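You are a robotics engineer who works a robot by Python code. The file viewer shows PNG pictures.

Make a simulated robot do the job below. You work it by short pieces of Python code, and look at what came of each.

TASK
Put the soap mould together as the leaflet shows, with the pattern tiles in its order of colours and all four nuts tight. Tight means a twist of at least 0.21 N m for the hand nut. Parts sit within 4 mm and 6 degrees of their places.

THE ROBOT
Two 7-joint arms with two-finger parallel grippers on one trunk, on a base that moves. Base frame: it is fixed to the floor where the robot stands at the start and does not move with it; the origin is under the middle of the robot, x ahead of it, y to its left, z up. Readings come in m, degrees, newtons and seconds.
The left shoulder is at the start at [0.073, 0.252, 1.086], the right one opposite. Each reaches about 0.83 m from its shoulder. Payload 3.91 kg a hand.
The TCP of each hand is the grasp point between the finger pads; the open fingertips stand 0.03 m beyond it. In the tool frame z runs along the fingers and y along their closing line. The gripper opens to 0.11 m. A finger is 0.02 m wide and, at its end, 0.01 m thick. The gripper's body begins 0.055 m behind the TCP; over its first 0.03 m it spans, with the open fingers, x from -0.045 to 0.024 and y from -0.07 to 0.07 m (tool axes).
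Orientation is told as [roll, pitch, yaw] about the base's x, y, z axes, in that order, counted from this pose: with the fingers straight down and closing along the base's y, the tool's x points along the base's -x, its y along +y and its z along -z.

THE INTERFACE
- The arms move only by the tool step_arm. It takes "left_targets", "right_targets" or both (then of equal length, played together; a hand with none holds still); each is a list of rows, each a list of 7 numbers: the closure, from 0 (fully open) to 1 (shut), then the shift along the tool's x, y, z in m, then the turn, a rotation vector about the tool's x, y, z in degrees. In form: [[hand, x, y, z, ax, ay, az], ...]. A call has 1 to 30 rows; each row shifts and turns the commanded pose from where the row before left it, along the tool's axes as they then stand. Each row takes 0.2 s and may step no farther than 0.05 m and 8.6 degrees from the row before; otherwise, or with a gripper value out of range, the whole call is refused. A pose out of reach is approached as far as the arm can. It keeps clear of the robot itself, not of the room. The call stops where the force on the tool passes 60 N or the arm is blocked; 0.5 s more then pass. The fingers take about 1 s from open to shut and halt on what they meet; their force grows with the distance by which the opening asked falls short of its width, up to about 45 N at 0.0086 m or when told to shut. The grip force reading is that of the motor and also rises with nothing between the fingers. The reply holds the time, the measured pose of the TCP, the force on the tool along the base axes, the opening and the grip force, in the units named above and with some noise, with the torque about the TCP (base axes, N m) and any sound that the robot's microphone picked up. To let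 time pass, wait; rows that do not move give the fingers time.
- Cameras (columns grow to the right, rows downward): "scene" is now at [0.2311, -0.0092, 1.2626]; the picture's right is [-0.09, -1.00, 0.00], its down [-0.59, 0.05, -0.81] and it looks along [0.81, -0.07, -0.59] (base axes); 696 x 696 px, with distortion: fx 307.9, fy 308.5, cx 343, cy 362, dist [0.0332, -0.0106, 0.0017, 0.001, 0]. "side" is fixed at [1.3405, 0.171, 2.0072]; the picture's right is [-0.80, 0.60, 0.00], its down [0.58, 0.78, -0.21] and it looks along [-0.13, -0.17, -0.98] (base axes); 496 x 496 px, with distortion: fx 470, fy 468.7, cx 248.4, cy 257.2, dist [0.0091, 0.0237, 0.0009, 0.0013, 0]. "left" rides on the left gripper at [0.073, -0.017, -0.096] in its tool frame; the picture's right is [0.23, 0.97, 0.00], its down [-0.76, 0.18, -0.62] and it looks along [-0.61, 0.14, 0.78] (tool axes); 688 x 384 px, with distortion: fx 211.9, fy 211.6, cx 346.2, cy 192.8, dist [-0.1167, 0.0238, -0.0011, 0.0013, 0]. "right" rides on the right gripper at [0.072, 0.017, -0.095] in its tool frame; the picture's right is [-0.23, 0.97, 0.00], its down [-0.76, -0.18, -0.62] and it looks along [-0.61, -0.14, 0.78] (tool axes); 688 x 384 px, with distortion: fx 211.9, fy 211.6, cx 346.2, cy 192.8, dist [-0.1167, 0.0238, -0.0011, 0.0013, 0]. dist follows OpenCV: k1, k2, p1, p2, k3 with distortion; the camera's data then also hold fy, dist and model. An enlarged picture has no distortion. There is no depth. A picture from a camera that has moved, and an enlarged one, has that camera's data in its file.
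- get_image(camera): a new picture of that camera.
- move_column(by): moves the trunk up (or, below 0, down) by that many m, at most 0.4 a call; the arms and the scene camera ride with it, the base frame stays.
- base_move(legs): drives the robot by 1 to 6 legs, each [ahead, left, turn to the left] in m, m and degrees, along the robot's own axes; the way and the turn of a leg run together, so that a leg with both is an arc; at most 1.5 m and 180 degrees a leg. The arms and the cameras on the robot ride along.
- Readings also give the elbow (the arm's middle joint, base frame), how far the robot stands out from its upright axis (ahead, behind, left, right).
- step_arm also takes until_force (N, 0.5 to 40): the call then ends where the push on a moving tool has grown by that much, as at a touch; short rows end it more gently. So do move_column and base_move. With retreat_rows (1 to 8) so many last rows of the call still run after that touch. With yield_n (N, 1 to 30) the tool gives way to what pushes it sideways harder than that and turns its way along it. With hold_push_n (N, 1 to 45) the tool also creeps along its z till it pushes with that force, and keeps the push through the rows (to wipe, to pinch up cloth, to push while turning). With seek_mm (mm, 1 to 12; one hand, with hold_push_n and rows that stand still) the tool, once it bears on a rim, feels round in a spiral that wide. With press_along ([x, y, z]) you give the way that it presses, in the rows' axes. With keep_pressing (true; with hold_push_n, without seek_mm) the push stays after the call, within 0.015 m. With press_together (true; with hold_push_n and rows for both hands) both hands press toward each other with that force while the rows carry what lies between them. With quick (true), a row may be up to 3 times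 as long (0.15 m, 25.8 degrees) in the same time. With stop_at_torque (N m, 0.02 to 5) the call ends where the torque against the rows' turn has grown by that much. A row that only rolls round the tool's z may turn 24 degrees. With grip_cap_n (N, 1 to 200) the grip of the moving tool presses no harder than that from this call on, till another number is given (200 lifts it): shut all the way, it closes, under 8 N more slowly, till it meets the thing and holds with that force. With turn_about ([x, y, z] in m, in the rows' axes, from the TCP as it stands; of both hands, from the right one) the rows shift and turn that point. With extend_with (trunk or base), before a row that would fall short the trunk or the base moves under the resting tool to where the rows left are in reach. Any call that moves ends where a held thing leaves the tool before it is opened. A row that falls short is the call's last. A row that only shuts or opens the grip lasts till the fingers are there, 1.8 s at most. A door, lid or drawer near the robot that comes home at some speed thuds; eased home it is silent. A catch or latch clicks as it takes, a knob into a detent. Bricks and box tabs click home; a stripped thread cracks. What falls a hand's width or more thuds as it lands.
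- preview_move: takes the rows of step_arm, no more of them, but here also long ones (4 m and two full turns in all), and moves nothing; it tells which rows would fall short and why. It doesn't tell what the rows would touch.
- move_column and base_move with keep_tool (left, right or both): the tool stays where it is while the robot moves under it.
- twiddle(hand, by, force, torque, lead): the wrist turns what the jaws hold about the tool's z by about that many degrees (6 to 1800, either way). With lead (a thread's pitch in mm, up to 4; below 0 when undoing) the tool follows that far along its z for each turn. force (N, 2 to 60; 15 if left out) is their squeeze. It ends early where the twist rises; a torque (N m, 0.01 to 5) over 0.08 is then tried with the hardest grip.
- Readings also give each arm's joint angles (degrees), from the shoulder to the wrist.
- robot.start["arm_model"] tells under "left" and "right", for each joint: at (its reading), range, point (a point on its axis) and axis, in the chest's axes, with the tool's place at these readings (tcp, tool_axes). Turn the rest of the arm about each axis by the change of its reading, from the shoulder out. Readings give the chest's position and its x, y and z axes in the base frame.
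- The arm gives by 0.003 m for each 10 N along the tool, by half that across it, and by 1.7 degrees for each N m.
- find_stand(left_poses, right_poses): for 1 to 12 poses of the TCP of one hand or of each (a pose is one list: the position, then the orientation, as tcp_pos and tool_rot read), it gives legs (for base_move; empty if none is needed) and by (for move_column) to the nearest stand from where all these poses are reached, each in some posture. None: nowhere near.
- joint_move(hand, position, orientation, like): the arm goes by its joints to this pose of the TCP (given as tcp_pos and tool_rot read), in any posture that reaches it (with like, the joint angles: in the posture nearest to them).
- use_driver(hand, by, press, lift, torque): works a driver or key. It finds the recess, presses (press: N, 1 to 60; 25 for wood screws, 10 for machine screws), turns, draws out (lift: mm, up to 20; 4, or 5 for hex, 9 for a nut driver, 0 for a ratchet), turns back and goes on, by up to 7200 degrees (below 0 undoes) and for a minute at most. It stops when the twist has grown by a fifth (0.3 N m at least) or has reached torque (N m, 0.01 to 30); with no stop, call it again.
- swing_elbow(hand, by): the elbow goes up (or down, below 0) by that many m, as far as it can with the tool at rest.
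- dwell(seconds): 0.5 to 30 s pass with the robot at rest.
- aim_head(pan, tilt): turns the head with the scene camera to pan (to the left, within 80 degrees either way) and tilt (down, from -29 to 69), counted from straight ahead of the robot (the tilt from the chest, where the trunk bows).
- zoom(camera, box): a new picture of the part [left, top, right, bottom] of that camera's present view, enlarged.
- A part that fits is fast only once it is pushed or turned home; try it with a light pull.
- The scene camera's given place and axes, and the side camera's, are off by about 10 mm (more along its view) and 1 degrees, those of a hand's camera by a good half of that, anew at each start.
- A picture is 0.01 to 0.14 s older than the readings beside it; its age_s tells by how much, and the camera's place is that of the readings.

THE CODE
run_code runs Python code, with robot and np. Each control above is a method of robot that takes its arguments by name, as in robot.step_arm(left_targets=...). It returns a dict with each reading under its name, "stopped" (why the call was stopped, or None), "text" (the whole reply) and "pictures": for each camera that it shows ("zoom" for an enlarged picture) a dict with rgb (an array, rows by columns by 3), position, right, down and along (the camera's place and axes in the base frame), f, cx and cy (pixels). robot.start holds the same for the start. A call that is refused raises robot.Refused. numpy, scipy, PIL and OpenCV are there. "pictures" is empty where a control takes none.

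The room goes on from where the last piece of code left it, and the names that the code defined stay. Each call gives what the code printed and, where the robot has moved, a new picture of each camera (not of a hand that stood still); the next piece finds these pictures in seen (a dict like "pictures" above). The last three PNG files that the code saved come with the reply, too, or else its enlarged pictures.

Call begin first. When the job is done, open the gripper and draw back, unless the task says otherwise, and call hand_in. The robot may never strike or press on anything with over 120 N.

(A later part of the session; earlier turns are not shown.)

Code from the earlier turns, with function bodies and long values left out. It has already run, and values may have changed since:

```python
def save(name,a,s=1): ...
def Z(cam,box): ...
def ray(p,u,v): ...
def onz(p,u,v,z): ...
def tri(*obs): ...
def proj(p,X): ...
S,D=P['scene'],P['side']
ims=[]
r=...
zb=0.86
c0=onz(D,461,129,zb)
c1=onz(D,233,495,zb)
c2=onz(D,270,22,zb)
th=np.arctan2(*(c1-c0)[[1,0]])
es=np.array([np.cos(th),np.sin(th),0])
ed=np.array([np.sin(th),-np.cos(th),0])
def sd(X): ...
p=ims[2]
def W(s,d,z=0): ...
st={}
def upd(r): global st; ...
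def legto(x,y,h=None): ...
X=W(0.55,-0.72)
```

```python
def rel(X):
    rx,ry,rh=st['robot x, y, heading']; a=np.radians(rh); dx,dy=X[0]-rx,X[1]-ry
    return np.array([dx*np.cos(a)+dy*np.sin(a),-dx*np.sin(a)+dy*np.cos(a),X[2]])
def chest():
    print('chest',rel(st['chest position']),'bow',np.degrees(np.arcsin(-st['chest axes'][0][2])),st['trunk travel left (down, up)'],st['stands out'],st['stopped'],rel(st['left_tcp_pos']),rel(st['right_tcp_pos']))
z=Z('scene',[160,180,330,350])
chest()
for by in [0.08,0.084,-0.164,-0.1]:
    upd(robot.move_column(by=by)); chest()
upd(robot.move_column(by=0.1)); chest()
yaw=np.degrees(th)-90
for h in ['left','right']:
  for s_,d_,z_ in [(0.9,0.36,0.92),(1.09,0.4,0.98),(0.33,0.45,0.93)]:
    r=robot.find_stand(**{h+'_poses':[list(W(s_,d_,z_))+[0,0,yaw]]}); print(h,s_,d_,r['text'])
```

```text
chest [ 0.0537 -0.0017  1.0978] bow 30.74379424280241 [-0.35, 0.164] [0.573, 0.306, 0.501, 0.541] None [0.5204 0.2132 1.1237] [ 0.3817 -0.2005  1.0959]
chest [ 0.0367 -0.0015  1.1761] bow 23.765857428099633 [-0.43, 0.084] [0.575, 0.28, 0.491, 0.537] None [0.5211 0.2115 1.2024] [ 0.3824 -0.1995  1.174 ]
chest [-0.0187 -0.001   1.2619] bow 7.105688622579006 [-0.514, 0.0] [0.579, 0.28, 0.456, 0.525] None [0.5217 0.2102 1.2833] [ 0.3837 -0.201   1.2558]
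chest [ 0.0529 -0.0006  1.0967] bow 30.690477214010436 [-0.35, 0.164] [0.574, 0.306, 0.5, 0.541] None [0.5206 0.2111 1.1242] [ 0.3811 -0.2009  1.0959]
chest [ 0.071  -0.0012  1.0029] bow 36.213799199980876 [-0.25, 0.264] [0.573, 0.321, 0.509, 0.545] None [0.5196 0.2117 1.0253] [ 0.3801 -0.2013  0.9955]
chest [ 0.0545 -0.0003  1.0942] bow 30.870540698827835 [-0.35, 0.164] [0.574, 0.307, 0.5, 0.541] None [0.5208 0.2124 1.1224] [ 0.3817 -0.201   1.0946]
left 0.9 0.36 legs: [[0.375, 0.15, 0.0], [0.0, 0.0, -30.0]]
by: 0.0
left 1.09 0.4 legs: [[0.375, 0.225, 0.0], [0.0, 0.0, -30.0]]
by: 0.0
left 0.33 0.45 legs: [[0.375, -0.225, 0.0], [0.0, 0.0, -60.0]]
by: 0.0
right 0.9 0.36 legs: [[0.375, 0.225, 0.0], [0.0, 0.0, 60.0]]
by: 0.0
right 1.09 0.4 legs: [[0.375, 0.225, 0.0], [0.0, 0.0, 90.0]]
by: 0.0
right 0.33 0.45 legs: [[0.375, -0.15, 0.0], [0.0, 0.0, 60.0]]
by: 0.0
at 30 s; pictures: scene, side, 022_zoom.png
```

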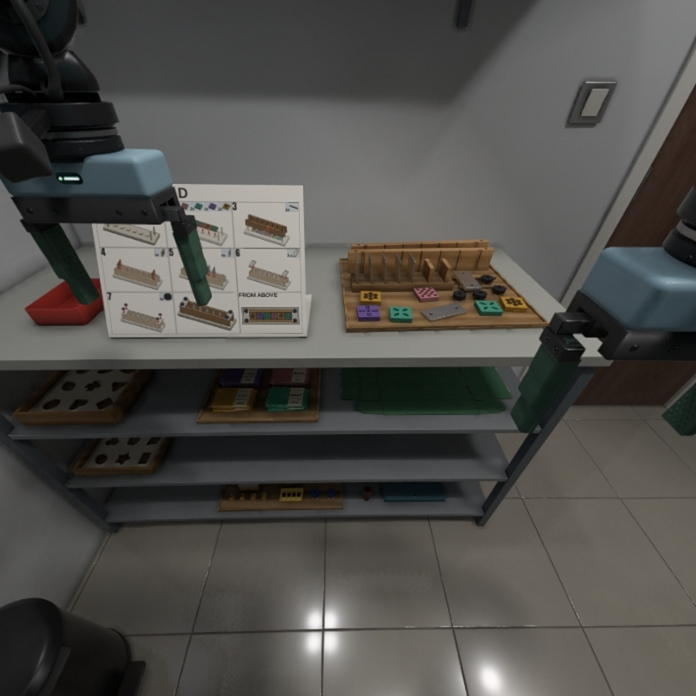

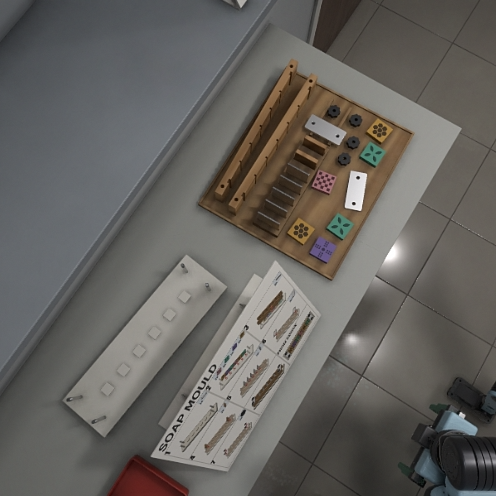

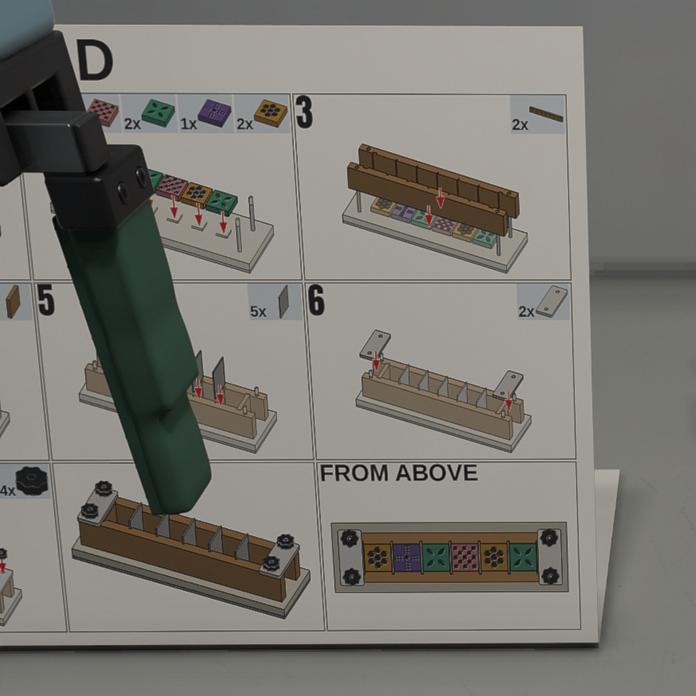

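```python
from scipy.spatial.transform import Rotation as Rot
import time, pickle
R0=np.diag([-1.,1,-1])
def rpy2R(rpy): return Rot.from_euler('xyz',rpy,degrees=True).as_matrix()@R0
def R2rpy(R): return Rot.from_matrix(R@R0).as_euler('xyz',degrees=True)
def pose(h): return np.array(st[h+'_tcp_pos'],float),rpy2R(st[h+'_tool_rot'])
grip={'left':0.0,'right':0.0}
def rows_between(p0,Ra,p1,Rb,g,step=0.03,astep=7,n=None):
    rv=Rot.from_matrix(Ra.T@Rb).as_rotvec(); ang=np.degrees(np.linalg.norm(rv))
    if n is None: n=max(1,int(np.ceil(np.linalg.norm(p1-p0)/step-1e-9)),int(np.ceil(ang/astep-1e-9)))
    rows=[];R=Ra.copy();dR=Rot.from_rotvec(rv/n).as_matrix()
    for i in range(n):
        rows.append([float(g)]+[float(v) for v in R.T@(p1-p0)/n]+[float(v) for v in np.degrees(rv/n)]); R=R@dR
    return rows
last={}
def step(h,rows,**kw):
    global last
    for i in range(0,len(rows),30):
        r=robot.step_arm(**{h+'_targets':rows[i:i+30]},**kw); upd(r); last=r
        grip[h]=rows[min(i+29,len(rows)-1)][0]
        if r['stopped']: print('STOP:',r['stopped']); break
    return r
def move(h,p=None,R=None,g=None,step_=0.03,astep=7,hold=0,**kw):
    p0,Ra=pose(h)
    p=p0 if p is None else np.array(p,float); R=Ra if R is None else R; g=grip[h] if g is None else g
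    rows=rows_between(p0,Ra,p,R,g,step_,astep)+[[float(g),0,0,0,0,0,0]]*hold
    return step(h,rows,**kw)
def prev(h,p,R):
    p0,Ra=pose(h); rows=rows_between(p0,Ra,np.array(p),R,grip[h],0.04,8)
    if len(rows)>30: rows=rows_between(p0,Ra,np.array(p),R,grip[h],n=30)
    return robot.preview_move(**{h+'_targets':rows})['text']
def show(h):
    print(h,'sdz',sd(st[h+'_tcp_pos']),'rot',st[h+'_tool_rot'],'F',st[h+'_contact_force'],'M',st[h+'_moment'],'open',st[h+'_opening'],'gf',st[h+'_grasp_force'],'elb',sd(st[h+'_elbow']),'q',st[h+'_joint angles'])
def img(c): return robot.get_image(camera=c)['pictures'][c]
upd(robot.base_move(legs=[[0,0,-120]])); print(st['stopped'],st['robot x, y, heading'])
upd(robot.aim_head(pan=-60,tilt=35)); pa=img('scene'); save('a.png',pa['rgb'])
upd(robot.aim_head(pan=-80,tilt=35)); pb=img('scene')
```

```text
None [0.7896, 0.8961, 168.9]
at 38 s; pictures: scene, right, left, side, a.png
```

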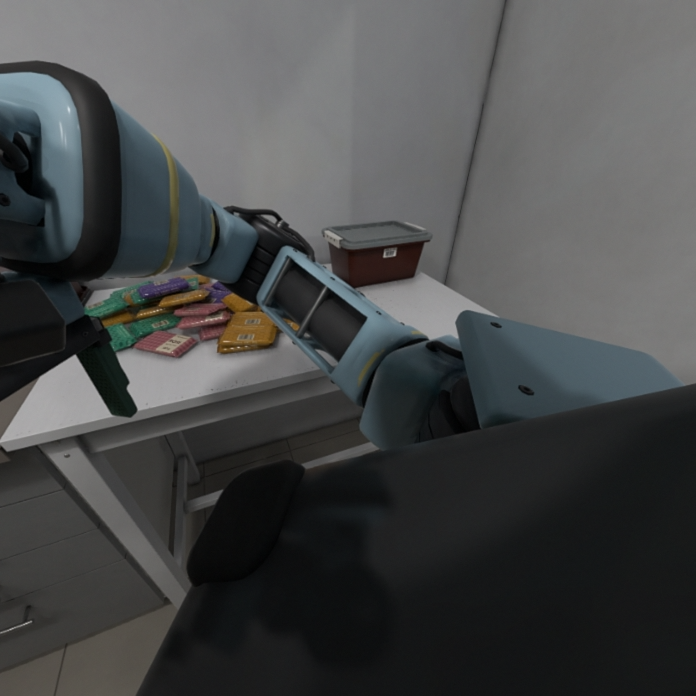

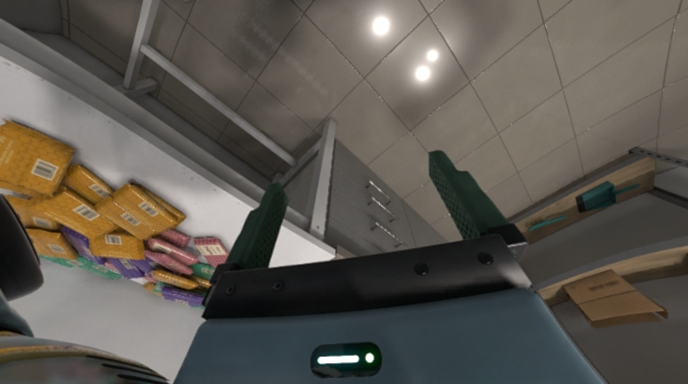

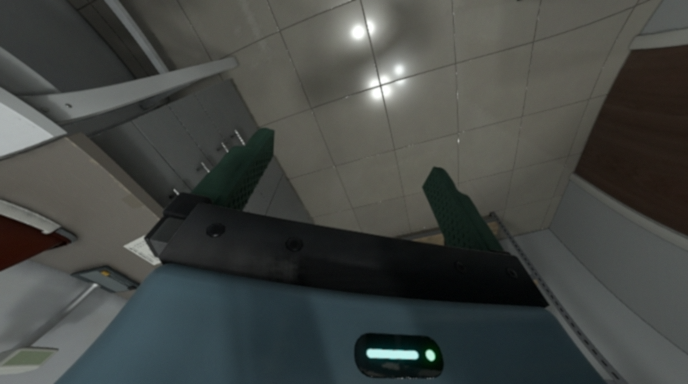

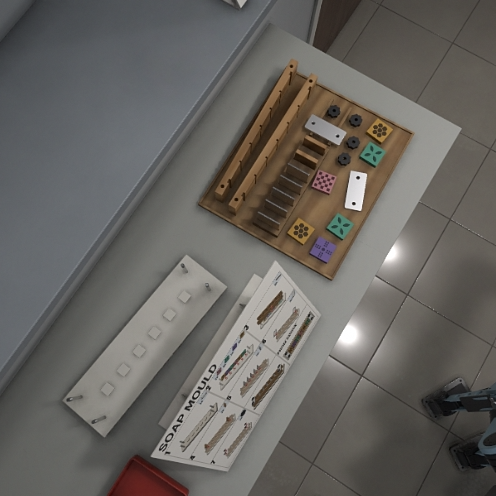

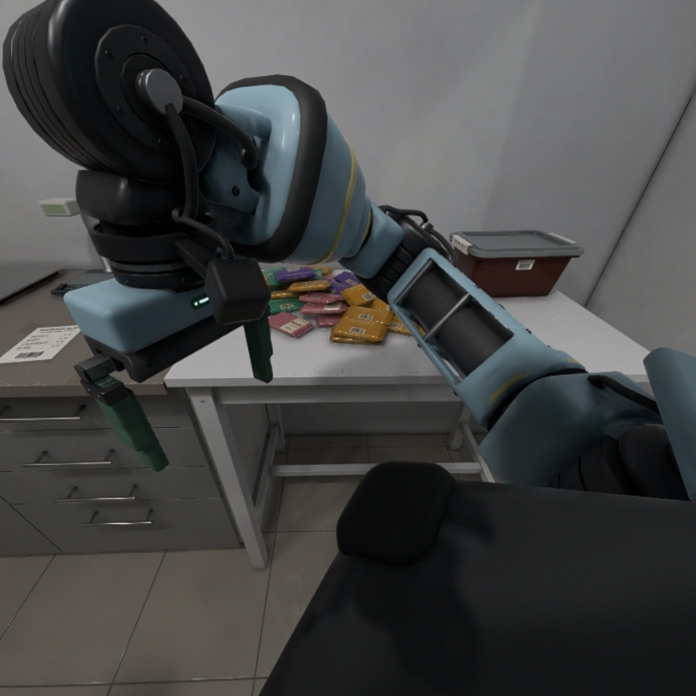

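```python
X,e=tri((pb,1,446),(pa,167,379),(ims[1],290,223)); print(sd(X),e)
zt=X[2]
for n,uv in [('soap',(277,343)),('soap2',(300,325)),('boxFL',(352,286)),('boxFR',(416,277)),('edge',(490,309)),('edge2',(420,270)),('front',(320,371))]: print(n,sd(onz(pb,*uv,zt)))
print(sd(onz(pa,655,348,zt)),sd(onz(pa,420,335,zt)))
upd(robot.aim_head(pan=0,tilt=40))
upd(robot.base_move(legs=[[0,0,(np.degrees(th)-90-st['robot x, y, heading'][2])%360]])); print(st['stopped'],st['robot x, y, heading'])
show('left');show('right')
```

```text
[ 0.0925 -1.3546  0.9044] [0.0044573207298663955, 0.0018541227507901444, 0.0031418649387132034]
soap [ 0.5186 -1.4926  0.9044]
soap2 [ 0.5866 -1.5571  0.9044]
boxFL [ 0.8001 -1.7509  0.9044]
boxFR [ 1.0287 -1.7508  0.9044]
edge [ 1.0827 -1.4684  0.9044]
edge2 [ 1.0787 -1.807   0.9044]
front [ 0.5782 -1.3597  0.9044]
[ 1.0821 -1.4618  0.9044] [ 0.5997 -1.5188  0.9044]
None [0.7856, 0.8908, -69.5]
left sdz [ 0.7517 -0.211   1.1239] rot [0.0, 0.2, -70.0] F [0.8, -0.3, -0.2] M [0.01, -0.04, 0.01] open 0.11 gf 0.0 elb [ 0.9616 -0.3903  1.1748] q [138.0, 36.1, -74.9, 87.1, -76.0, 115.4, -123.9]
right sdz [ 0.3372 -0.3463  1.0953] rot [0.0, -0.1, -70.0] F [-0.1, -0.4, 0.9] M [-0.01, -0.03, 0.01] open 0.1101 gf 0.1 elb [ 0.0666 -0.4069  1.1424] q [130.8, 44.6, -62.4, 120.1, -64.6, 115.2, -97.0]
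at 45 s; pictures: scene, right, left, side
```

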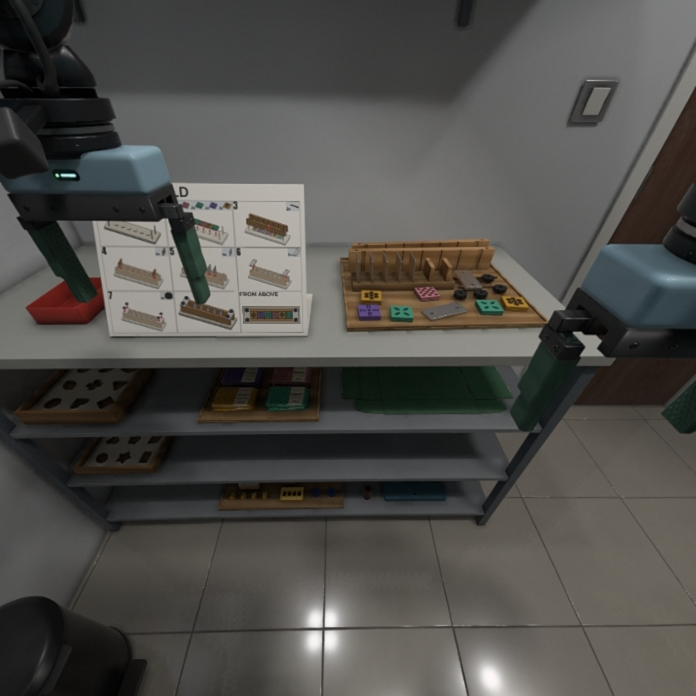

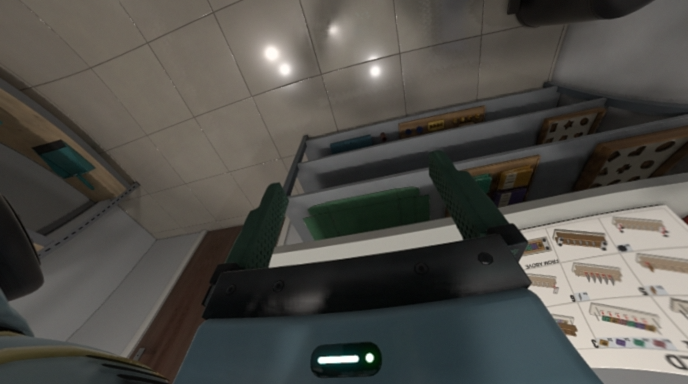

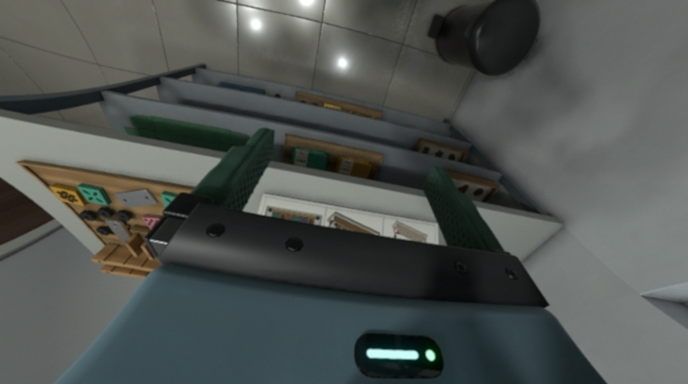

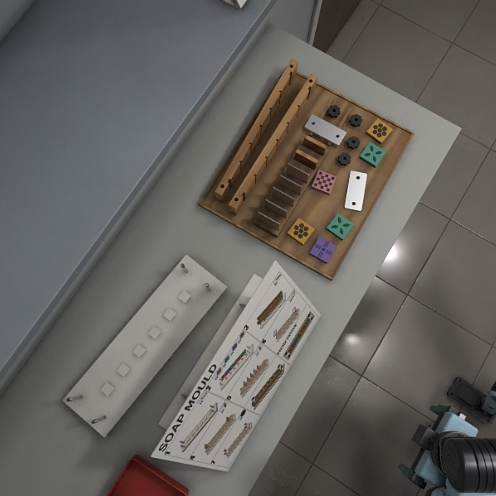

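```python
AM=robot.start['arm_model']
def fk(h,q):
    m=AM[h]; R=np.eye(3); t=np.zeros(3); pts=[];axs=[]
    for i in range(7):
        a=np.array(m['axis'][i]);a/=np.linalg.norm(a); p=np.array(m['point'][i])
        pts.append(R@p+t); axs.append(R@a)
        Ri=Rot.from_rotvec(a*np.radians(q[i]-m['at'][i])).as_matrix()
        t=R@(p-Ri@p)+t; R=R@Ri
    return R@np.array(m['tcp'])+t, R@np.array(m['tool_axes']).T, np.array(pts), np.array(axs)
def chestT(): return np.array(st['chest position']), np.array(st['chest axes']).T
for h in ['left','right']:
    p,R,pts,_=fk(h,st[h+'_joint angles']); c,C=chestT(); print(C@p+c,st[h+'_tcp_pos'],R2rpy(C@R),C@pts[3]+c,st[h+'_elbow'])
YAW=np.degrees(th)-90
def Rdown(dy=0): return rpy2R([0,0,YAW+dy])
print(prev('left',W(0.8,-0.25,1.05),Rdown(90)))
print(prev('right',W(0.3,-0.25,1.05),Rdown(-90)))
print(prev('right',W(0.3,-0.25,1.05),Rdown(90)))
```

```text
[1.1674 0.4771 1.1233] [1.1686, 0.4763, 1.1239] [ -0.0258   0.1201 -69.9875] [1.3056 0.7158 1.1752] [1.3064, 0.7154, 1.1748]
[0.7319 0.4665 1.094 ] [0.7327, 0.4651, 1.0953] [ -0.0015  -0.077  -70.0015] [0.4603 0.4316 1.1415] [0.4574, 0.4317, 1.1424]
every row is in reach
every row is in reach
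right hand would fall short: row 9, 10, 11, 12 (row 9: joint 6, 7 at its end (1 is at the shoulder); short by 0.007 m and 6.0 degrees; another posture of the arm reaches the last pose; with extend_with the robot looks for a place from which the rows are in reach)
at 45 s; pictures: scene, side
```

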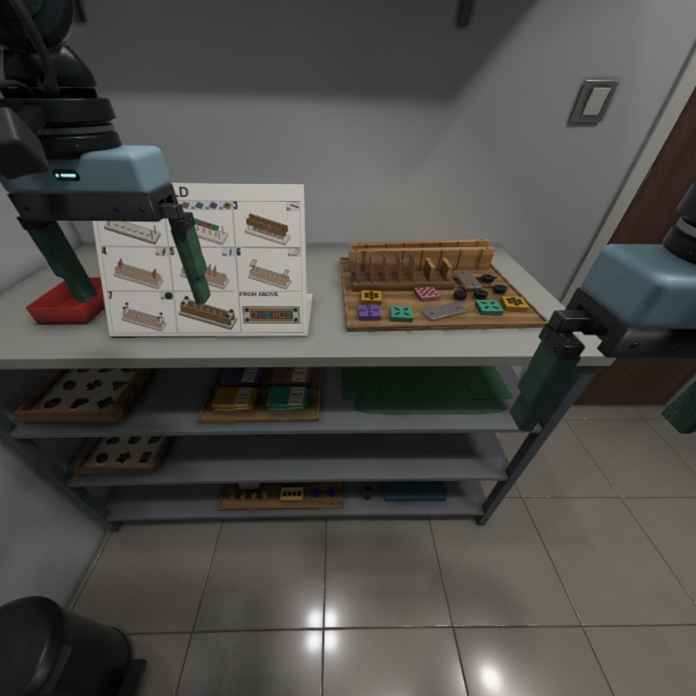

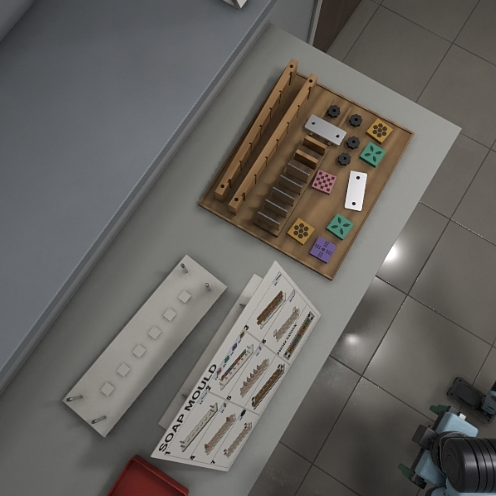

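```python
move('left',W(0.8,-0.25,1.05),Rdown(90),hold=2); show('left')
print(last['text']); print(last['pictures'].keys())
```

```text
left sdz [ 0.7987 -0.2494  1.0488] rot [0.0, 0.0, 19.6] F [-0.1, -0.3, -0.3] M [-0.01, 0.0, 0.04] open 0.11 gf 0.0 elb [ 1.0275 -0.4493  1.1831] q [147.3, 50.8, -97.3, 104.8, -70.5, 98.6, -35.9]
clock: 48.2
left_tcp_pos: [1.2, 0.5282, 1.0488]
left_tool_rot: [0.0, 0.0, 19.6]
left_contact_force: [-0.1, -0.3, -0.3]
left_mean force: [-0.15, 0.18, -0.65]
left_moment: [-0.01, 0.0, 0.04]
left_opening: 0.11
left_grasp_force: 0.0
left_joint angles: [147.3, 50.8, -97.3, 104.8, -70.5, 98.6, -35.9]
left_elbow: [1.3488, 0.7931, 1.1831]
right_tcp_pos: [0.7329, 0.4664, 1.0958]
right_tool_rot: [0.1, -0.1, -70.0]
right_contact_force: [-0.2, 0.3, -0.3]
right_mean force: [0.01, 0.06, 0.15]
right_moment: [0.0, 0.02, 0.02]
right_opening: 0.1101
right_grasp_force: 0.0
right_joint angles: [130.9, 44.5, -62.4, 120.0, -64.6, 115.2, -97.0]
right_elbow: [0.4574, 0.4317, 1.1424]
left joints allow a turn about the tool's z of: [140.0, -210.0]
trunk travel left (down, up): [-0.348, 0.166]
robot x, y, heading: [0.7856, 0.8908, -69.6]
stands out: [0.554, 0.307, 0.562, 0.541]
chest position: [0.8076, 0.8407, 1.0937]
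chest axes: [[0.2925, -0.8067, -0.5135], [0.9401, 0.3409, 0.0001], [0.175, -0.4827, 0.8581]]
head pan, tilt: [-0.1, 40.1]
dict_keys([])
at 48 s; pictures: scene, left, side
```

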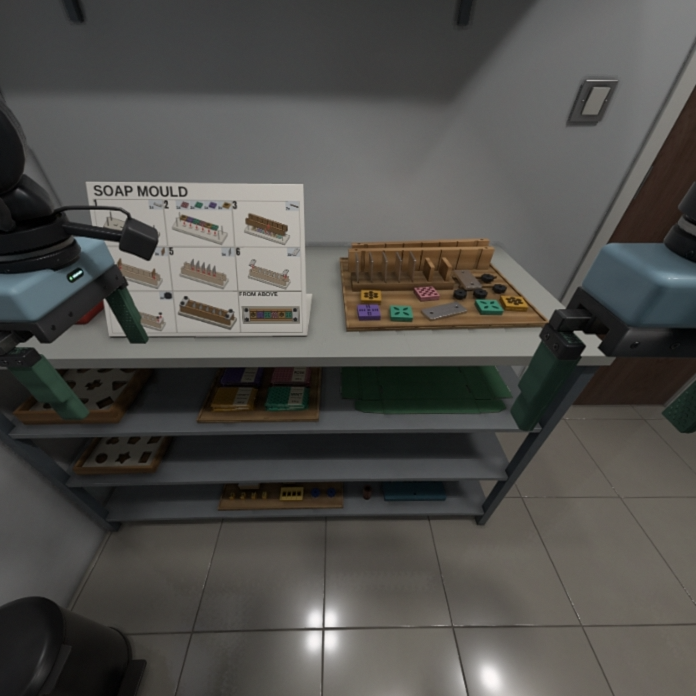

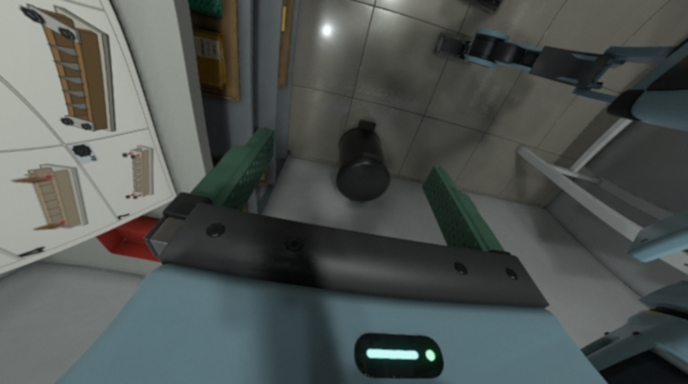

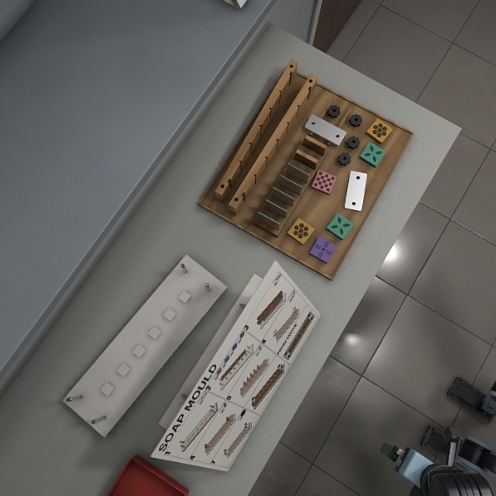

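```python
p1=img('left')
move('left',W(0.68,-0.25,1.05),Rdown(135),hold=2); show('left')
p2=img('left'); save('a.png',p1['rgb'],2); save('b.png',p2['rgb'],2)
```

```text
left sdz [ 0.6799 -0.251   1.0507] rot [0.3, -0.2, 64.4] F [0.6, 0.6, 0.3] M [0.02, 0.02, 0.01] open 0.11 gf 0.0 elb [ 0.9478 -0.4028  1.2204] q [149.0, 33.9, -99.6, 101.7, -65.8, 91.8, 20.8]
at 50 s; pictures: scene, left, side, a.png, b.png
```

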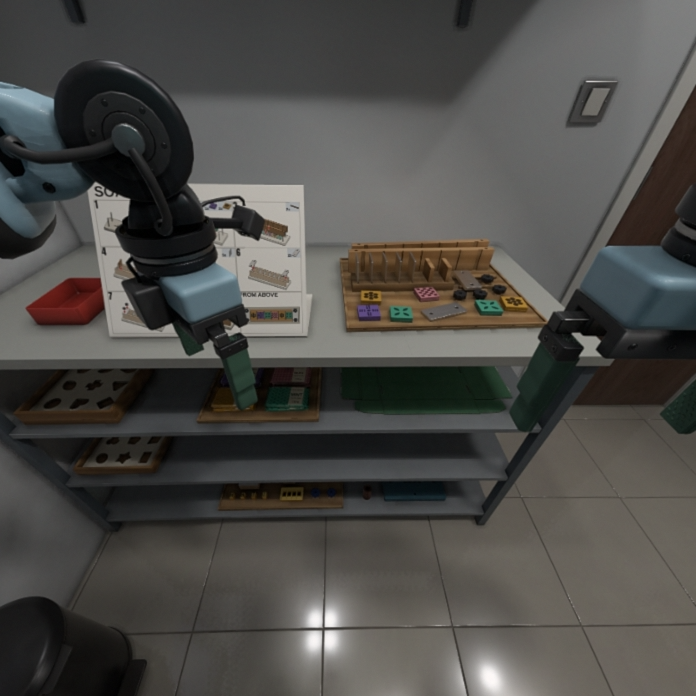

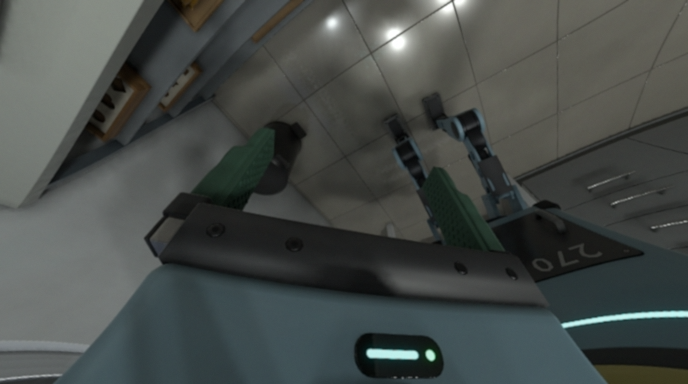

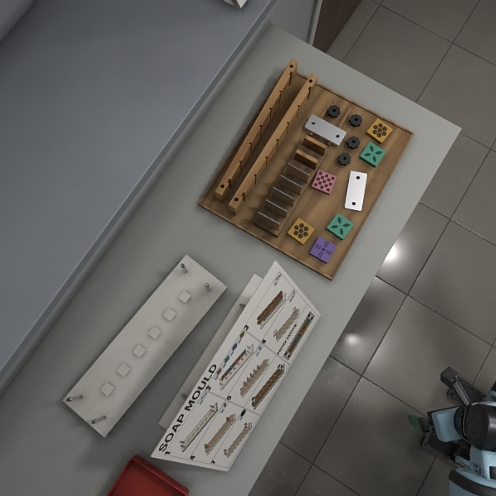

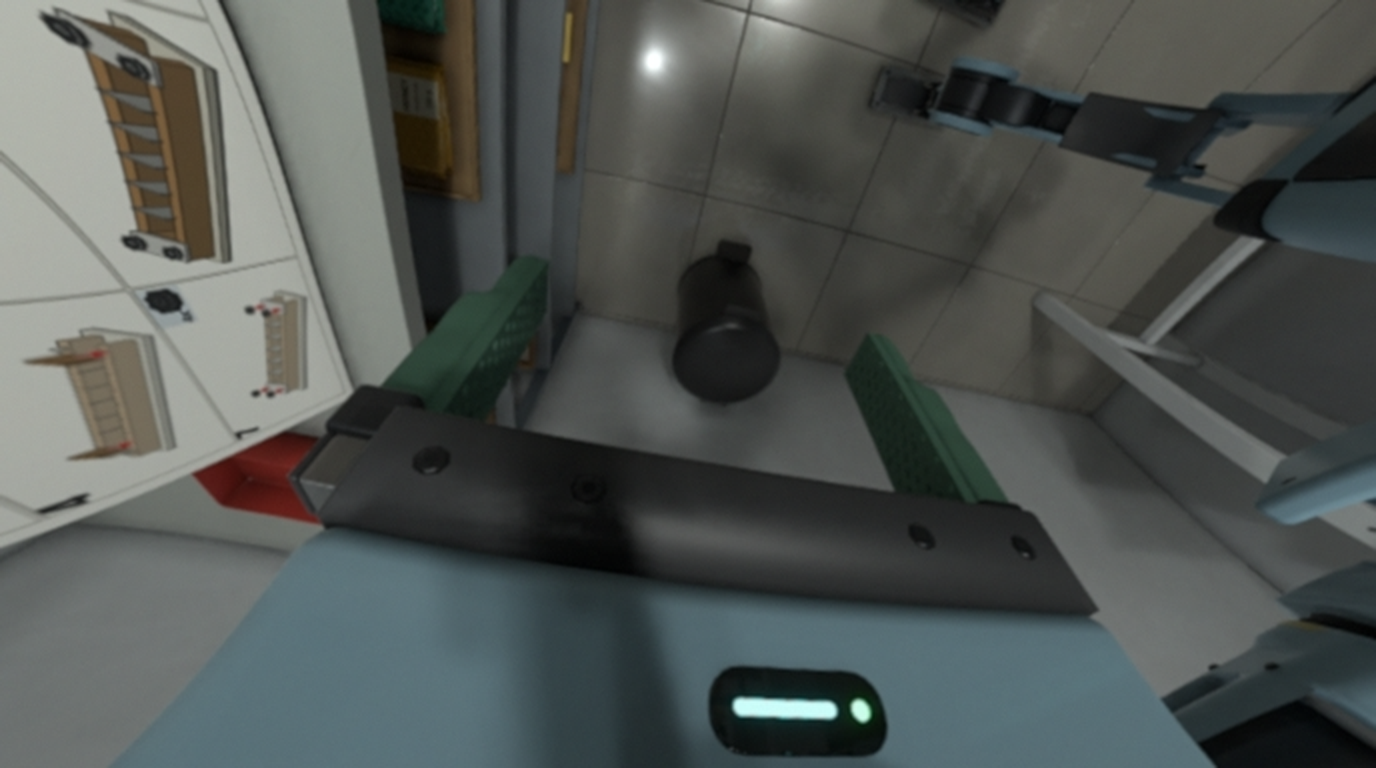

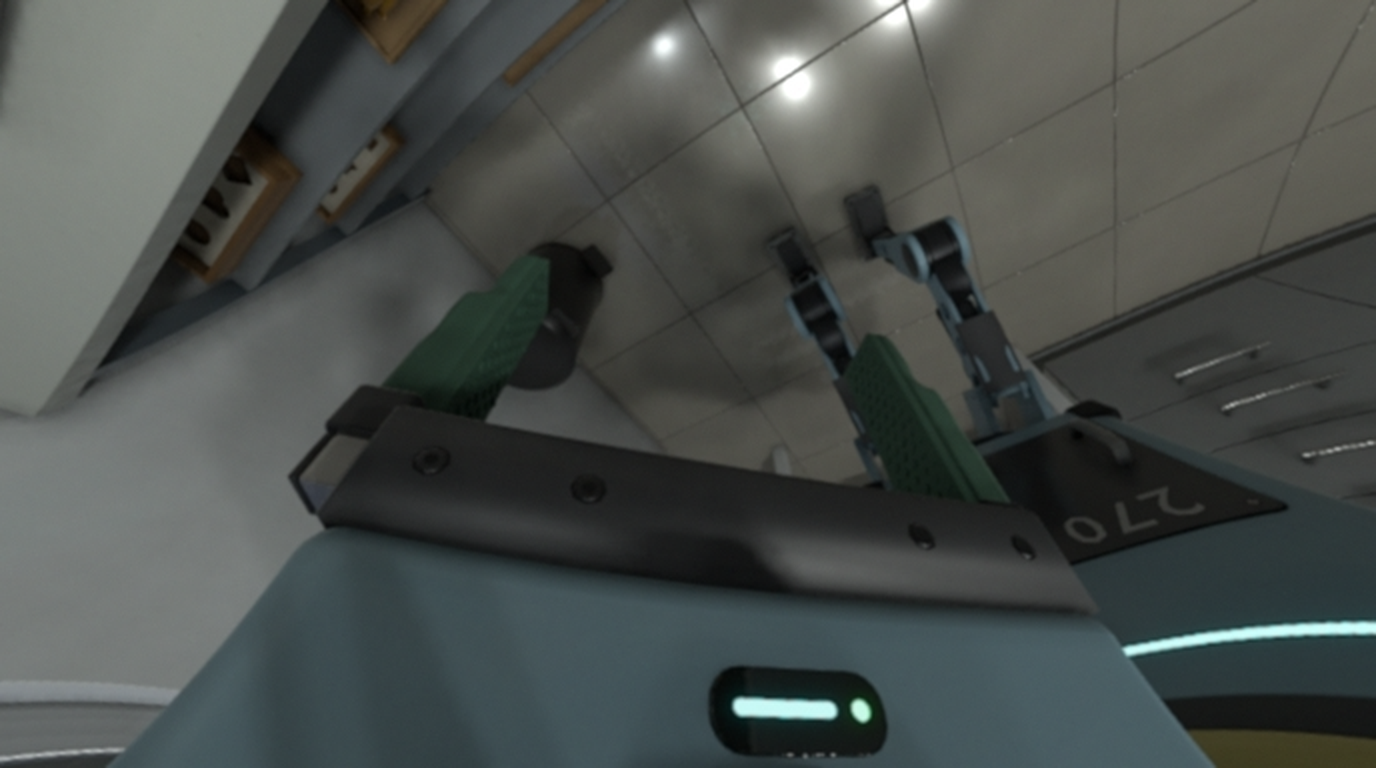

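```python
print('toe',rel(onz(p1,874/2,88/2,0.02)),rel(onz(p2,780/2,236/2,0.02)),rel(onz(p2,860/2,190/2,0.02)))
X,e=tri((p1,945/2,92/2),(p2,808/2,292/2)); print('knee',rel(X),e)
print('pedal',sd(onz(p1,735/2,243/2,0.02)),sd(onz(p2,603/2,256/2,0.02)))
X,e=tri((p1,727/2,358/2),(p2,538/2,350/2)); print('bin',sd(X),e)
print('bench leg',sd(onz(p1,578/2,305/2,0.0)),'wall',sd(onz(p1,1090/2,412/2,0.0)),sd(onz(p1,800/2,360/2,0.0)))
for d_ in [0.3,0.45,0.55,0.6,0.65]:
    r=robot.find_stand(left_poses=[list(W(0.6,d_,0.95))+[0,0,YAW]]); print(d_,r['text'].replace('\n',' '))
print(sd(list(st['robot x, y, heading'][:2])+[0]))
```

```text
toe [0.0871 0.1264 0.02  ] [0.0907 0.1107 0.02  ] [ 0.0918 -0.12    0.02  ]
knee [0.0666 0.1129 0.3108] [0.0031039417696442644, 0.0031039417696441963]
pedal [ 1.0916 -0.44    0.02  ] [ 1.0808 -0.4328  0.02  ]
bin [ 1.2471 -0.4526  0.3292] [0.01402285789033148, 0.014022857890331626]
bench leg [ 1.3886 -0.0357  0.    ] wall [ 1.3809 -2.0416  0.    ] [ 1.4259 -0.7674  0.    ]
0.3 legs: [[0.375, 0.0, 0.0], [0.0, 0.0, -30.0]] by: 0.0
0.45 legs: [[0.375, 0.0, 0.0], [0.0, 0.0, -60.0]] by: 0.0
0.55 legs: None by: None
0.6 legs: None by: None
0.65 legs: None by: None
[ 0.5294 -0.7298  0.    ]
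at 50 s; pictures: scene, side
```

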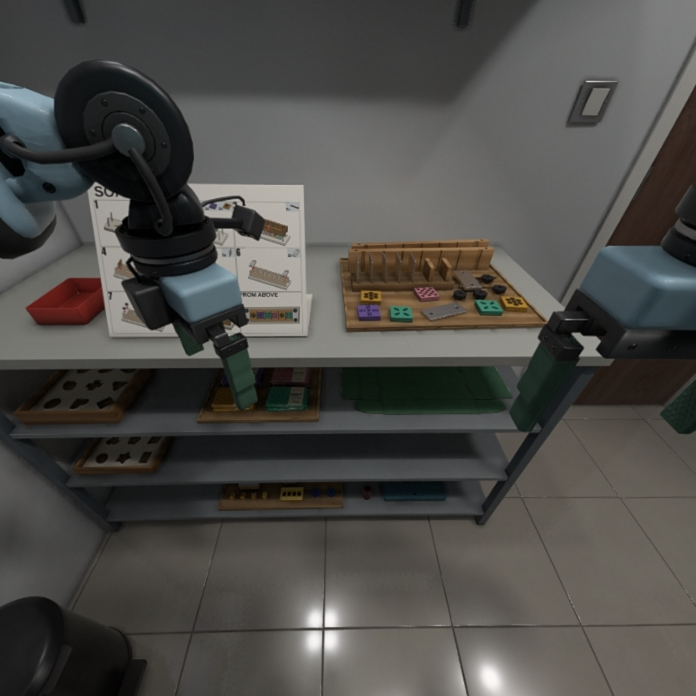

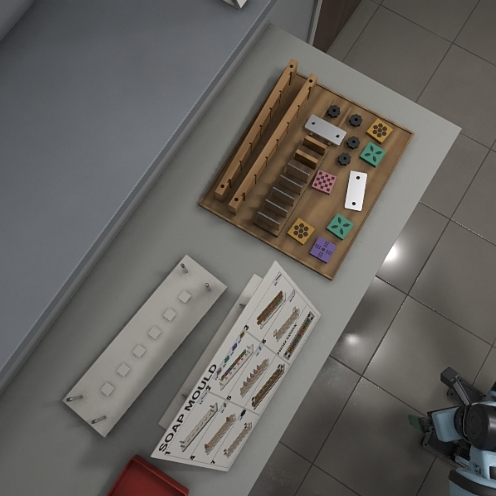

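```python
from scipy.optimize import least_squares
def standT(s,d,dh=0,up=0):
    tab=np.array([[-0.1,0.071,1.003,36.2],[0,0.055,1.095,30.8],[0.08,0.037,1.176,23.8],[0.164,-0.019,1.262,7.1]])
    cx,cz,b=[np.interp(up,tab[:,0],tab[:,i]) for i in (1,2,3)]
    Rz=Rot.from_euler('z',YAW+dh,degrees=True).as_matrix()
    return W(s,d)+Rz@np.array([cx,0,cz]), Rz@Rot.from_euler('y',b,degrees=True).as_matrix()
def ik(h,p,R,T,q0,marg=3):
    c,C=T; lim=np.array(AM[h]['range']); q0=np.clip(q0,lim[:,0]+marg+.1,lim[:,1]-marg-.1)
    def f(q):
        pp,RR,_,_=fk(h,q)
        return np.r_[(C@pp+c-p)*1000,np.degrees(Rot.from_matrix((C@RR)@R.T).as_rotvec())*3,(q-q0)*0.003]
    r=least_squares(f,q0,bounds=(lim[:,0]+marg,lim[:,1]-marg),max_nfev=60)
    return r.x,np.linalg.norm(r.fun[:6])
def V(s,d,z): return s*es+d*ed+np.array([0,0,z])
sc=img('scene')
zz=Z('scene',[70,160,330,350])
def leafR(a):
    dn=V(0,-np.sin(np.radians(29)),-np.cos(np.radians(29)))
    z=np.cos(np.radians(a))*dn+np.sin(np.radians(a))*V(-1,0,0)
    y=V(0,np.cos(np.radians(29)),-np.sin(np.radians(29)))   # tool y away from the robot (yaw +90)
    return np.stack([np.cross(y,z),y,z],1)
print(Rdown(90).T@V(0,1,0))
for a in [0,20,35]:
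  for (s_,d_,dh,up) in [(0.6,-0.22,0,0.08),(0.6,-0.3,0,0.08),(0.7,-0.33,-30,0.08),(0.7,-0.33,-45,0.164),(0.7,-0.22,-20,0.164)]:
    out=[]
    for dz in [0,0.1]:
        q,e=ik('left',W(0.835,0.185,1.13+dz),leafR(a),standT(s_,d_,dh,up),np.array([147.3,50.8,-97.3,104.8,-70.5,98.6,-35.9])); out+=[q.round(),round(e,1)]
    print(a,s_,d_,dh,up,*out)
```

```text
[-0. -1.  0.]
0 0.6 -0.22 0 0.08 [ 113.   47.  -65.  111.  -54.  112. -169.] 87.7 [ 125.   46.  -66.  103.  -42.  112. -169.] 93.7
0 0.6 -0.3 0 0.08 [ 114.   42.  -66.   99.  -61.  112. -169.] 121.0 [ 124.   42.  -66.   91.  -51.  112. -169.] 126.5
0 0.7 -0.33 -30 0.08 [ 111.   71.  -62.  111.  -54.  112. -169.] 70.1 [ 139.   70.  -82.  103.  -42.  112. -169.] 76.3
0 0.7 -0.33 -45 0.164 [  16.   80.    7.  116.  -66.  112. -169.] 75.5 [  92.   89.  -59.  112.  -52.  112. -169.] 72.6
0 0.7 -0.22 -20 0.164 [  77.   54.  -56.  115.  -66.  112. -169.] 49.3 [  96.   55.  -64.  110.  -52.  112. -169.] 45.0
20 0.6 -0.22 0 0.08 [  93.   46.  -38.  111.  -56.  112. -169.] 68.6 [ 108.   46.  -43.  102.  -45.  112. -169.] 62.7
20 0.6 -0.3 0 0.08 [  96.   41.  -42.   97.  -63.  112. -169.] 100.3 [ 109.   41.  -44.   89.  -53.  112. -169.] 95.8
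20 0.7 -0.33 -30 0.08 [  72.   67.  -13.  111.  -57.  112. -169.] 51.1 [ 104.   70.  -38.  102.  -46.  112. -169.] 45.3
20 0.7 -0.33 -45 0.164 [ 167.  111. -135.  119.  -66.  109. -169.] 74.9 [ 167.  101. -125.  112.  -52.  112. -169.] 58.3
20 0.7 -0.22 -20 0.164 [  52.   50.  -23.  118.  -70.  112. -169.] 42.8 [  71.   53.  -31.  112.  -57.  112. -169.] 25.4
35 0.6 -0.22 0 0.08 [  79.   42.  -20.  111.  -58.  112. -169.] 55.2 [  96.   42.  -26.  102.  -48.  112. -169.] 40.6
35 0.6 -0.3 0 0.08 [  85.   37.  -24.   98.  -65.  112. -169.] 85.7 [  99.   38.  -28.   89.  -57.  112. -169.] 73.9
35 0.7 -0.33 -30 0.08 [  56.   58.   10.  112.  -60.  112. -169.] 38.9 [  82.   65.   -9.  102.  -50.  112. -169.] 24.0
35 0.7 -0.33 -45 0.164 [ 167.  119. -129.  121.  -68.  105. -169.] 73.9 [ 167.  109. -120.  114.  -54.  106. -169.] 53.8
35 0.7 -0.22 -20 0.164 [  39.   42.   -4.  120.  -74.  112. -169.] 41.2 [  56.   47.   -9.  114.  -61.  112. -169.] 14.1
at 50 s; pictures: 061_zoom.png
```

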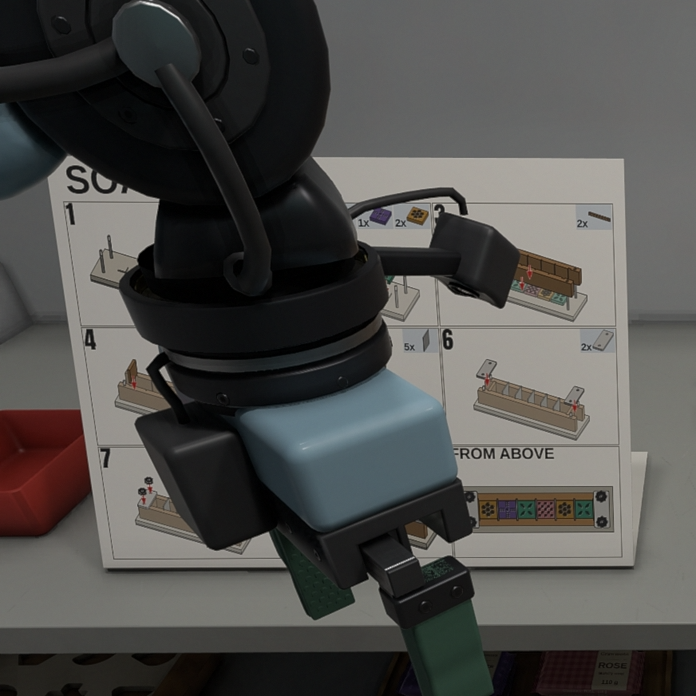

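```python
def leafR(a,sg=-1):
    dn=V(0,-np.sin(np.radians(29)),-np.cos(np.radians(29)))
    z=np.cos(np.radians(a))*dn+np.sin(np.radians(a))*V(-1,0,0)
    y=sg*V(0,np.cos(np.radians(29)),-np.sin(np.radians(29)))
    return np.stack([np.cross(y,z),y,z],1)
for a in [0,20,35]:
  for (s_,d_,dh,up) in [(0.6,-0.22,0,0.08),(0.75,-0.22,0,0.08),(0.75,-0.22,0,0.164),(0.7,-0.33,-30,0.08),(0.7,-0.33,-45,0.164),(0.75,-0.33,-60,0.164),(0.7,-0.22,-20,0.164)]:
    out=[]
    for dz in [0,0.08]:
        q,e=ik('left',W(0.835,0.185,1.13+dz),leafR(a),standT(s_,d_,dh,up),np.array([147.3,50.8,-97.3,104.8,-70.5,98.6,-35.9]),marg=1); out+=[q.round(),round(e,1)]
    print(a,s_,d_,dh,up,*out)
```

```text
0 0.6 -0.22 0 0.08 [ 139.   44. -102.   99.  -47.  109.  -32.] 0.0 [ 153.   40. -110.   92.  -38.  114.  -36.] 0.0
0 0.75 -0.22 0 0.08 [136.  23. -98.  92. -43. 101. -20.] 0.0 [143.  21. -95.  84. -36. 110. -20.] 0.0
0 0.75 -0.22 0 0.164 [ 111.   19. -104.   81.  -51.   97.  -30.] 0.0 [ 118.   18. -102.   78.  -45.  105.  -29.] 0.0
0 0.7 -0.33 -30 0.08 [ 144.   69. -105.  101.  -50.  113.  -21.] 0.0 [ 169.   60. -129.   93.  -39.  114.  -26.] 2.7
0 0.7 -0.33 -45 0.164 [ 129.   90. -116.  106.  -61.  108.  -22.] 0.0 [ 168.   84. -146.  103.  -53.  114.  -19.] 5.8
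0 0.75 -0.33 -60 0.164 [ 123.  109. -102.  116.  -63.  114.  -13.] 0.0 [ 84. 107. -60. 112. -50. 114. -12.] 0.0
0 0.7 -0.22 -20 0.164 [ 121.   55. -114.  108.  -52.   93.  -22.] 0.0 [ 129.   54. -111.  105.  -44.  101.  -20.] 0.0
20 0.6 -0.22 0 0.08 [135.  54. -98. 101. -41.  99. -33.] 0.0 [142.  50. -95.  94. -35. 107. -29.] 0.0
20 0.75 -0.22 0 0.08 [132.  34. -94.  99. -40.  87. -20.] 0.0 [139.  32. -91.  91. -34.  94. -18.] 0.0
20 0.75 -0.22 0 0.164 [ 107.   30. -101.   88.  -46.   84.  -31.] 0.0 [115.  29. -98.  85. -40.  90. -29.] 0.0
20 0.7 -0.33 -30 0.08 [ 142.   79. -102.  103.  -46.  100.  -22.] 0.0 [149.  74. -98.  96. -40. 109. -16.] 0.0
20 0.7 -0.33 -45 0.164 [ 130.  100. -114.  108.  -57.   98.  -25.] 0.0 [ 136.   96. -107.  105.  -51.  107.  -17.] 0.0
20 0.75 -0.33 -60 0.164 [ 130.  120. -103.  117.  -61.  105.  -15.] 0.0 [135. 114. -94. 114. -53. 114.  -5.] 0.0
20 0.7 -0.22 -20 0.164 [ 120.   66. -113.  112.  -48.   80.  -26.] 0.0 [ 127.   65. -109.  109.  -41.   88.  -21.] 0.0
35 0.6 -0.22 0 0.08 [132.  61. -97. 103. -35.  90. -36.] 0.0 [133.  57. -85.  97. -32.  99. -27.] 0.0
35 0.75 -0.22 0 0.08 [128.  42. -92. 104. -38.  75. -22.] 0.0 [135.  40. -88.  98. -32.  82. -18.] 0.0
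35 0.75 -0.22 0 0.164 [104.  37. -98.  93. -42.  72. -34.] 0.0 [111.  37. -95.  91. -37.  78. -30.] 0.0
35 0.7 -0.33 -30 0.08 [ 142.   87. -102.  107.  -42.   90.  -25.] 0.0 [148.  82. -96. 100. -37.  98. -17.] 0.0
35 0.7 -0.33 -45 0.164 [ 132.  108. -114.  110.  -54.   90.  -28.] 0.0 [ 137.  104. -106.  108.  -49.   98.  -18.] 0.0
35 0.75 -0.33 -60 0.164 [ 133.  129. -103.  119.  -59.   97.  -19.] 0.0 [138. 122. -93. 117. -52. 105.  -7.] 0.0
35 0.7 -0.22 -20 0.164 [ 119.   74. -114.  115.  -43.   69.  -31.] 0.0 [ 127.   73. -109.  113.  -38.   77.  -24.] 0.0
at 50 s; pictures: none, as the robot has not moved
```

```python
move('left',W(0.75,-0.27,1.05),Rdown(90))
upd(robot.move_column(by=0.12)); chest()
tp=W(0.53+0.2,-0.73+0.43,1.235)
print(prev('left',tp,leafR(20)))
show('left')
```

```text
chest [0.0194 0.0045 1.2175] bow 17.691997514632547 [-0.468, 0.046] [0.534, 0.28, 0.528, 0.534] None [0.4646 0.2137 1.1694] [ 0.3812 -0.1981  1.2142]
every row is in reach
left sdz [ 0.7501 -0.2684  1.1694] rot [-0.5, 0.1, 19.7] F [0.0, 0.0, 0.2] M [0.02, 0.0, 0.02] open 0.11 gf 0.0 elb [ 0.9902 -0.4327  1.2448] q [112.8, 41.8, -71.2, 102.0, -81.6, 110.7, -28.0]
at 54 s; pictures: scene, right, left, side
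```

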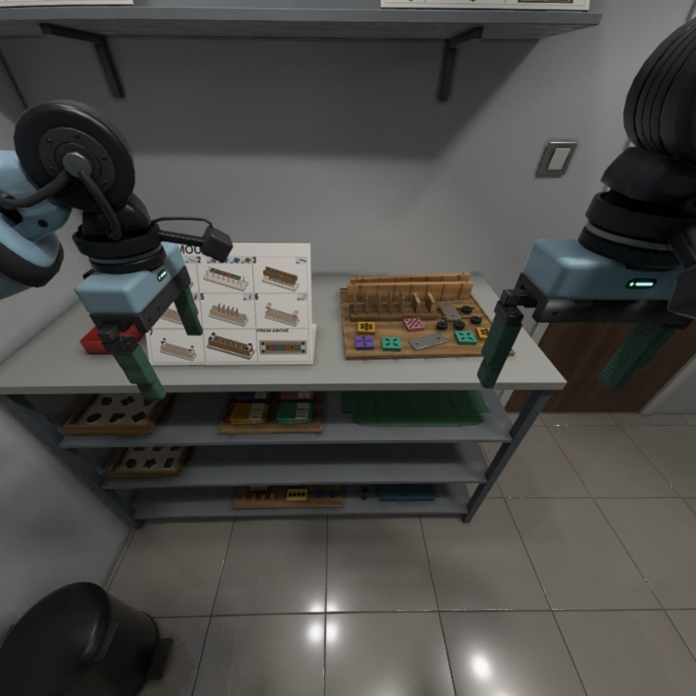

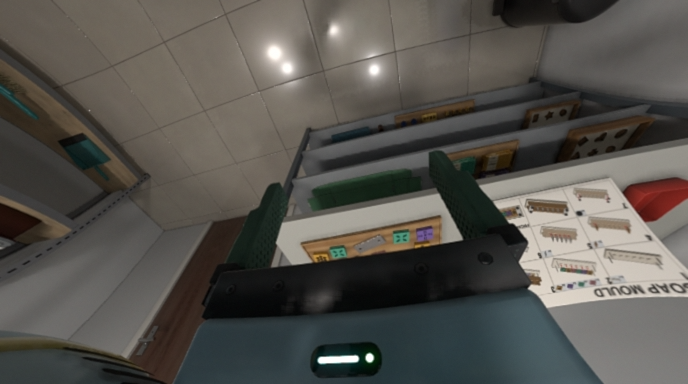

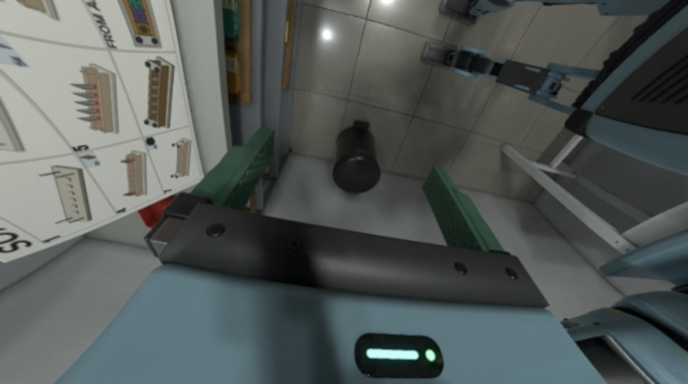

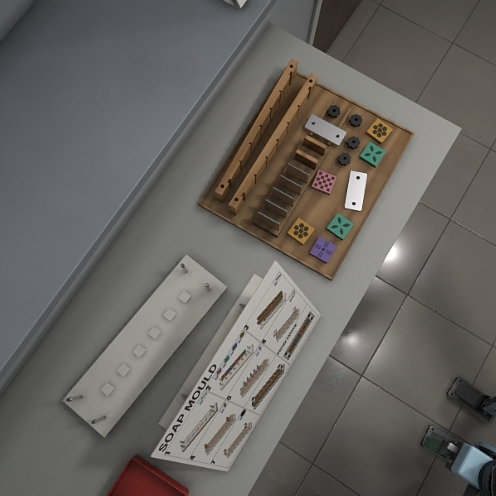

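```python
X,e=tri((seen['scene'],601,14),(ims[2],606,223)); print('shelf',sd(X),e)
X,e=tri((seen['scene'],310,244),(sc,304,185),(D,276,261),(S,289,195)); print('leaf TR',sd(X),e)
tp=W(0.53+0.19,-0.73+0.42,1.22)
move('left',tp,leafR(20),g=0.5); show('left')
def rsd(): 
    x=sd(list(st['robot x, y, heading'][:2])+[0]); return np.array([x[0],x[1],(st['robot x, y, heading'][2]-YAW+180)%360-180])
def stand(s,d,dh=None,**kw):
    X=W(s,d); l=legto(X[0],X[1]); legs=[l] if np.hypot(l[0],l[1])>0.004 else []
    if dh is not None:
        t=(dh-rsd()[2]+180)%360-180
        if abs(t)>0.5: legs.append([0,0,float(t)])
    t0=st['clock']
    if legs: upd(robot.base_move(legs=legs,**kw))
    print('stand',rsd(),st['stopped'],'t',round(st['clock']-t0,1))
stand(0.645,-0.45,0)
for d_ in [-0.41,-0.37,-0.33]: stand(0.645,d_)
```

```text
shelf [0.0306 0.3572 1.515 ] [0.002546546971707727, 0.0025465469717078798]
leaf TR [0.621  0.1944 1.1289] [0.0032388929334330723, 0.00521148520297123, 0.006780136769634382, 0.006049584526129045]
left sdz [ 0.7201 -0.3119  1.22  ] rot [30.5, 17.0, 29.7] F [-0.6, -0.4, 0.7] M [0.0, 0.02, -0.03] open 0.0546 gf 0.0 elb [ 0.9868 -0.4335  1.2741] q [118.7, 41.4, -79.0, 89.2, -44.9, 107.3, -23.4]
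stand [ 0.6437 -0.4479 -0.5405] None t 2.6
stand [ 0.6487 -0.411  -0.3405] None t 1.5
stand [ 0.6409 -0.3696 -0.4405] None t 1.5
stand [ 0.6417 -0.3299 -0.2405] None t 1.5
at 63 s; pictures: scene, right, left, side
```

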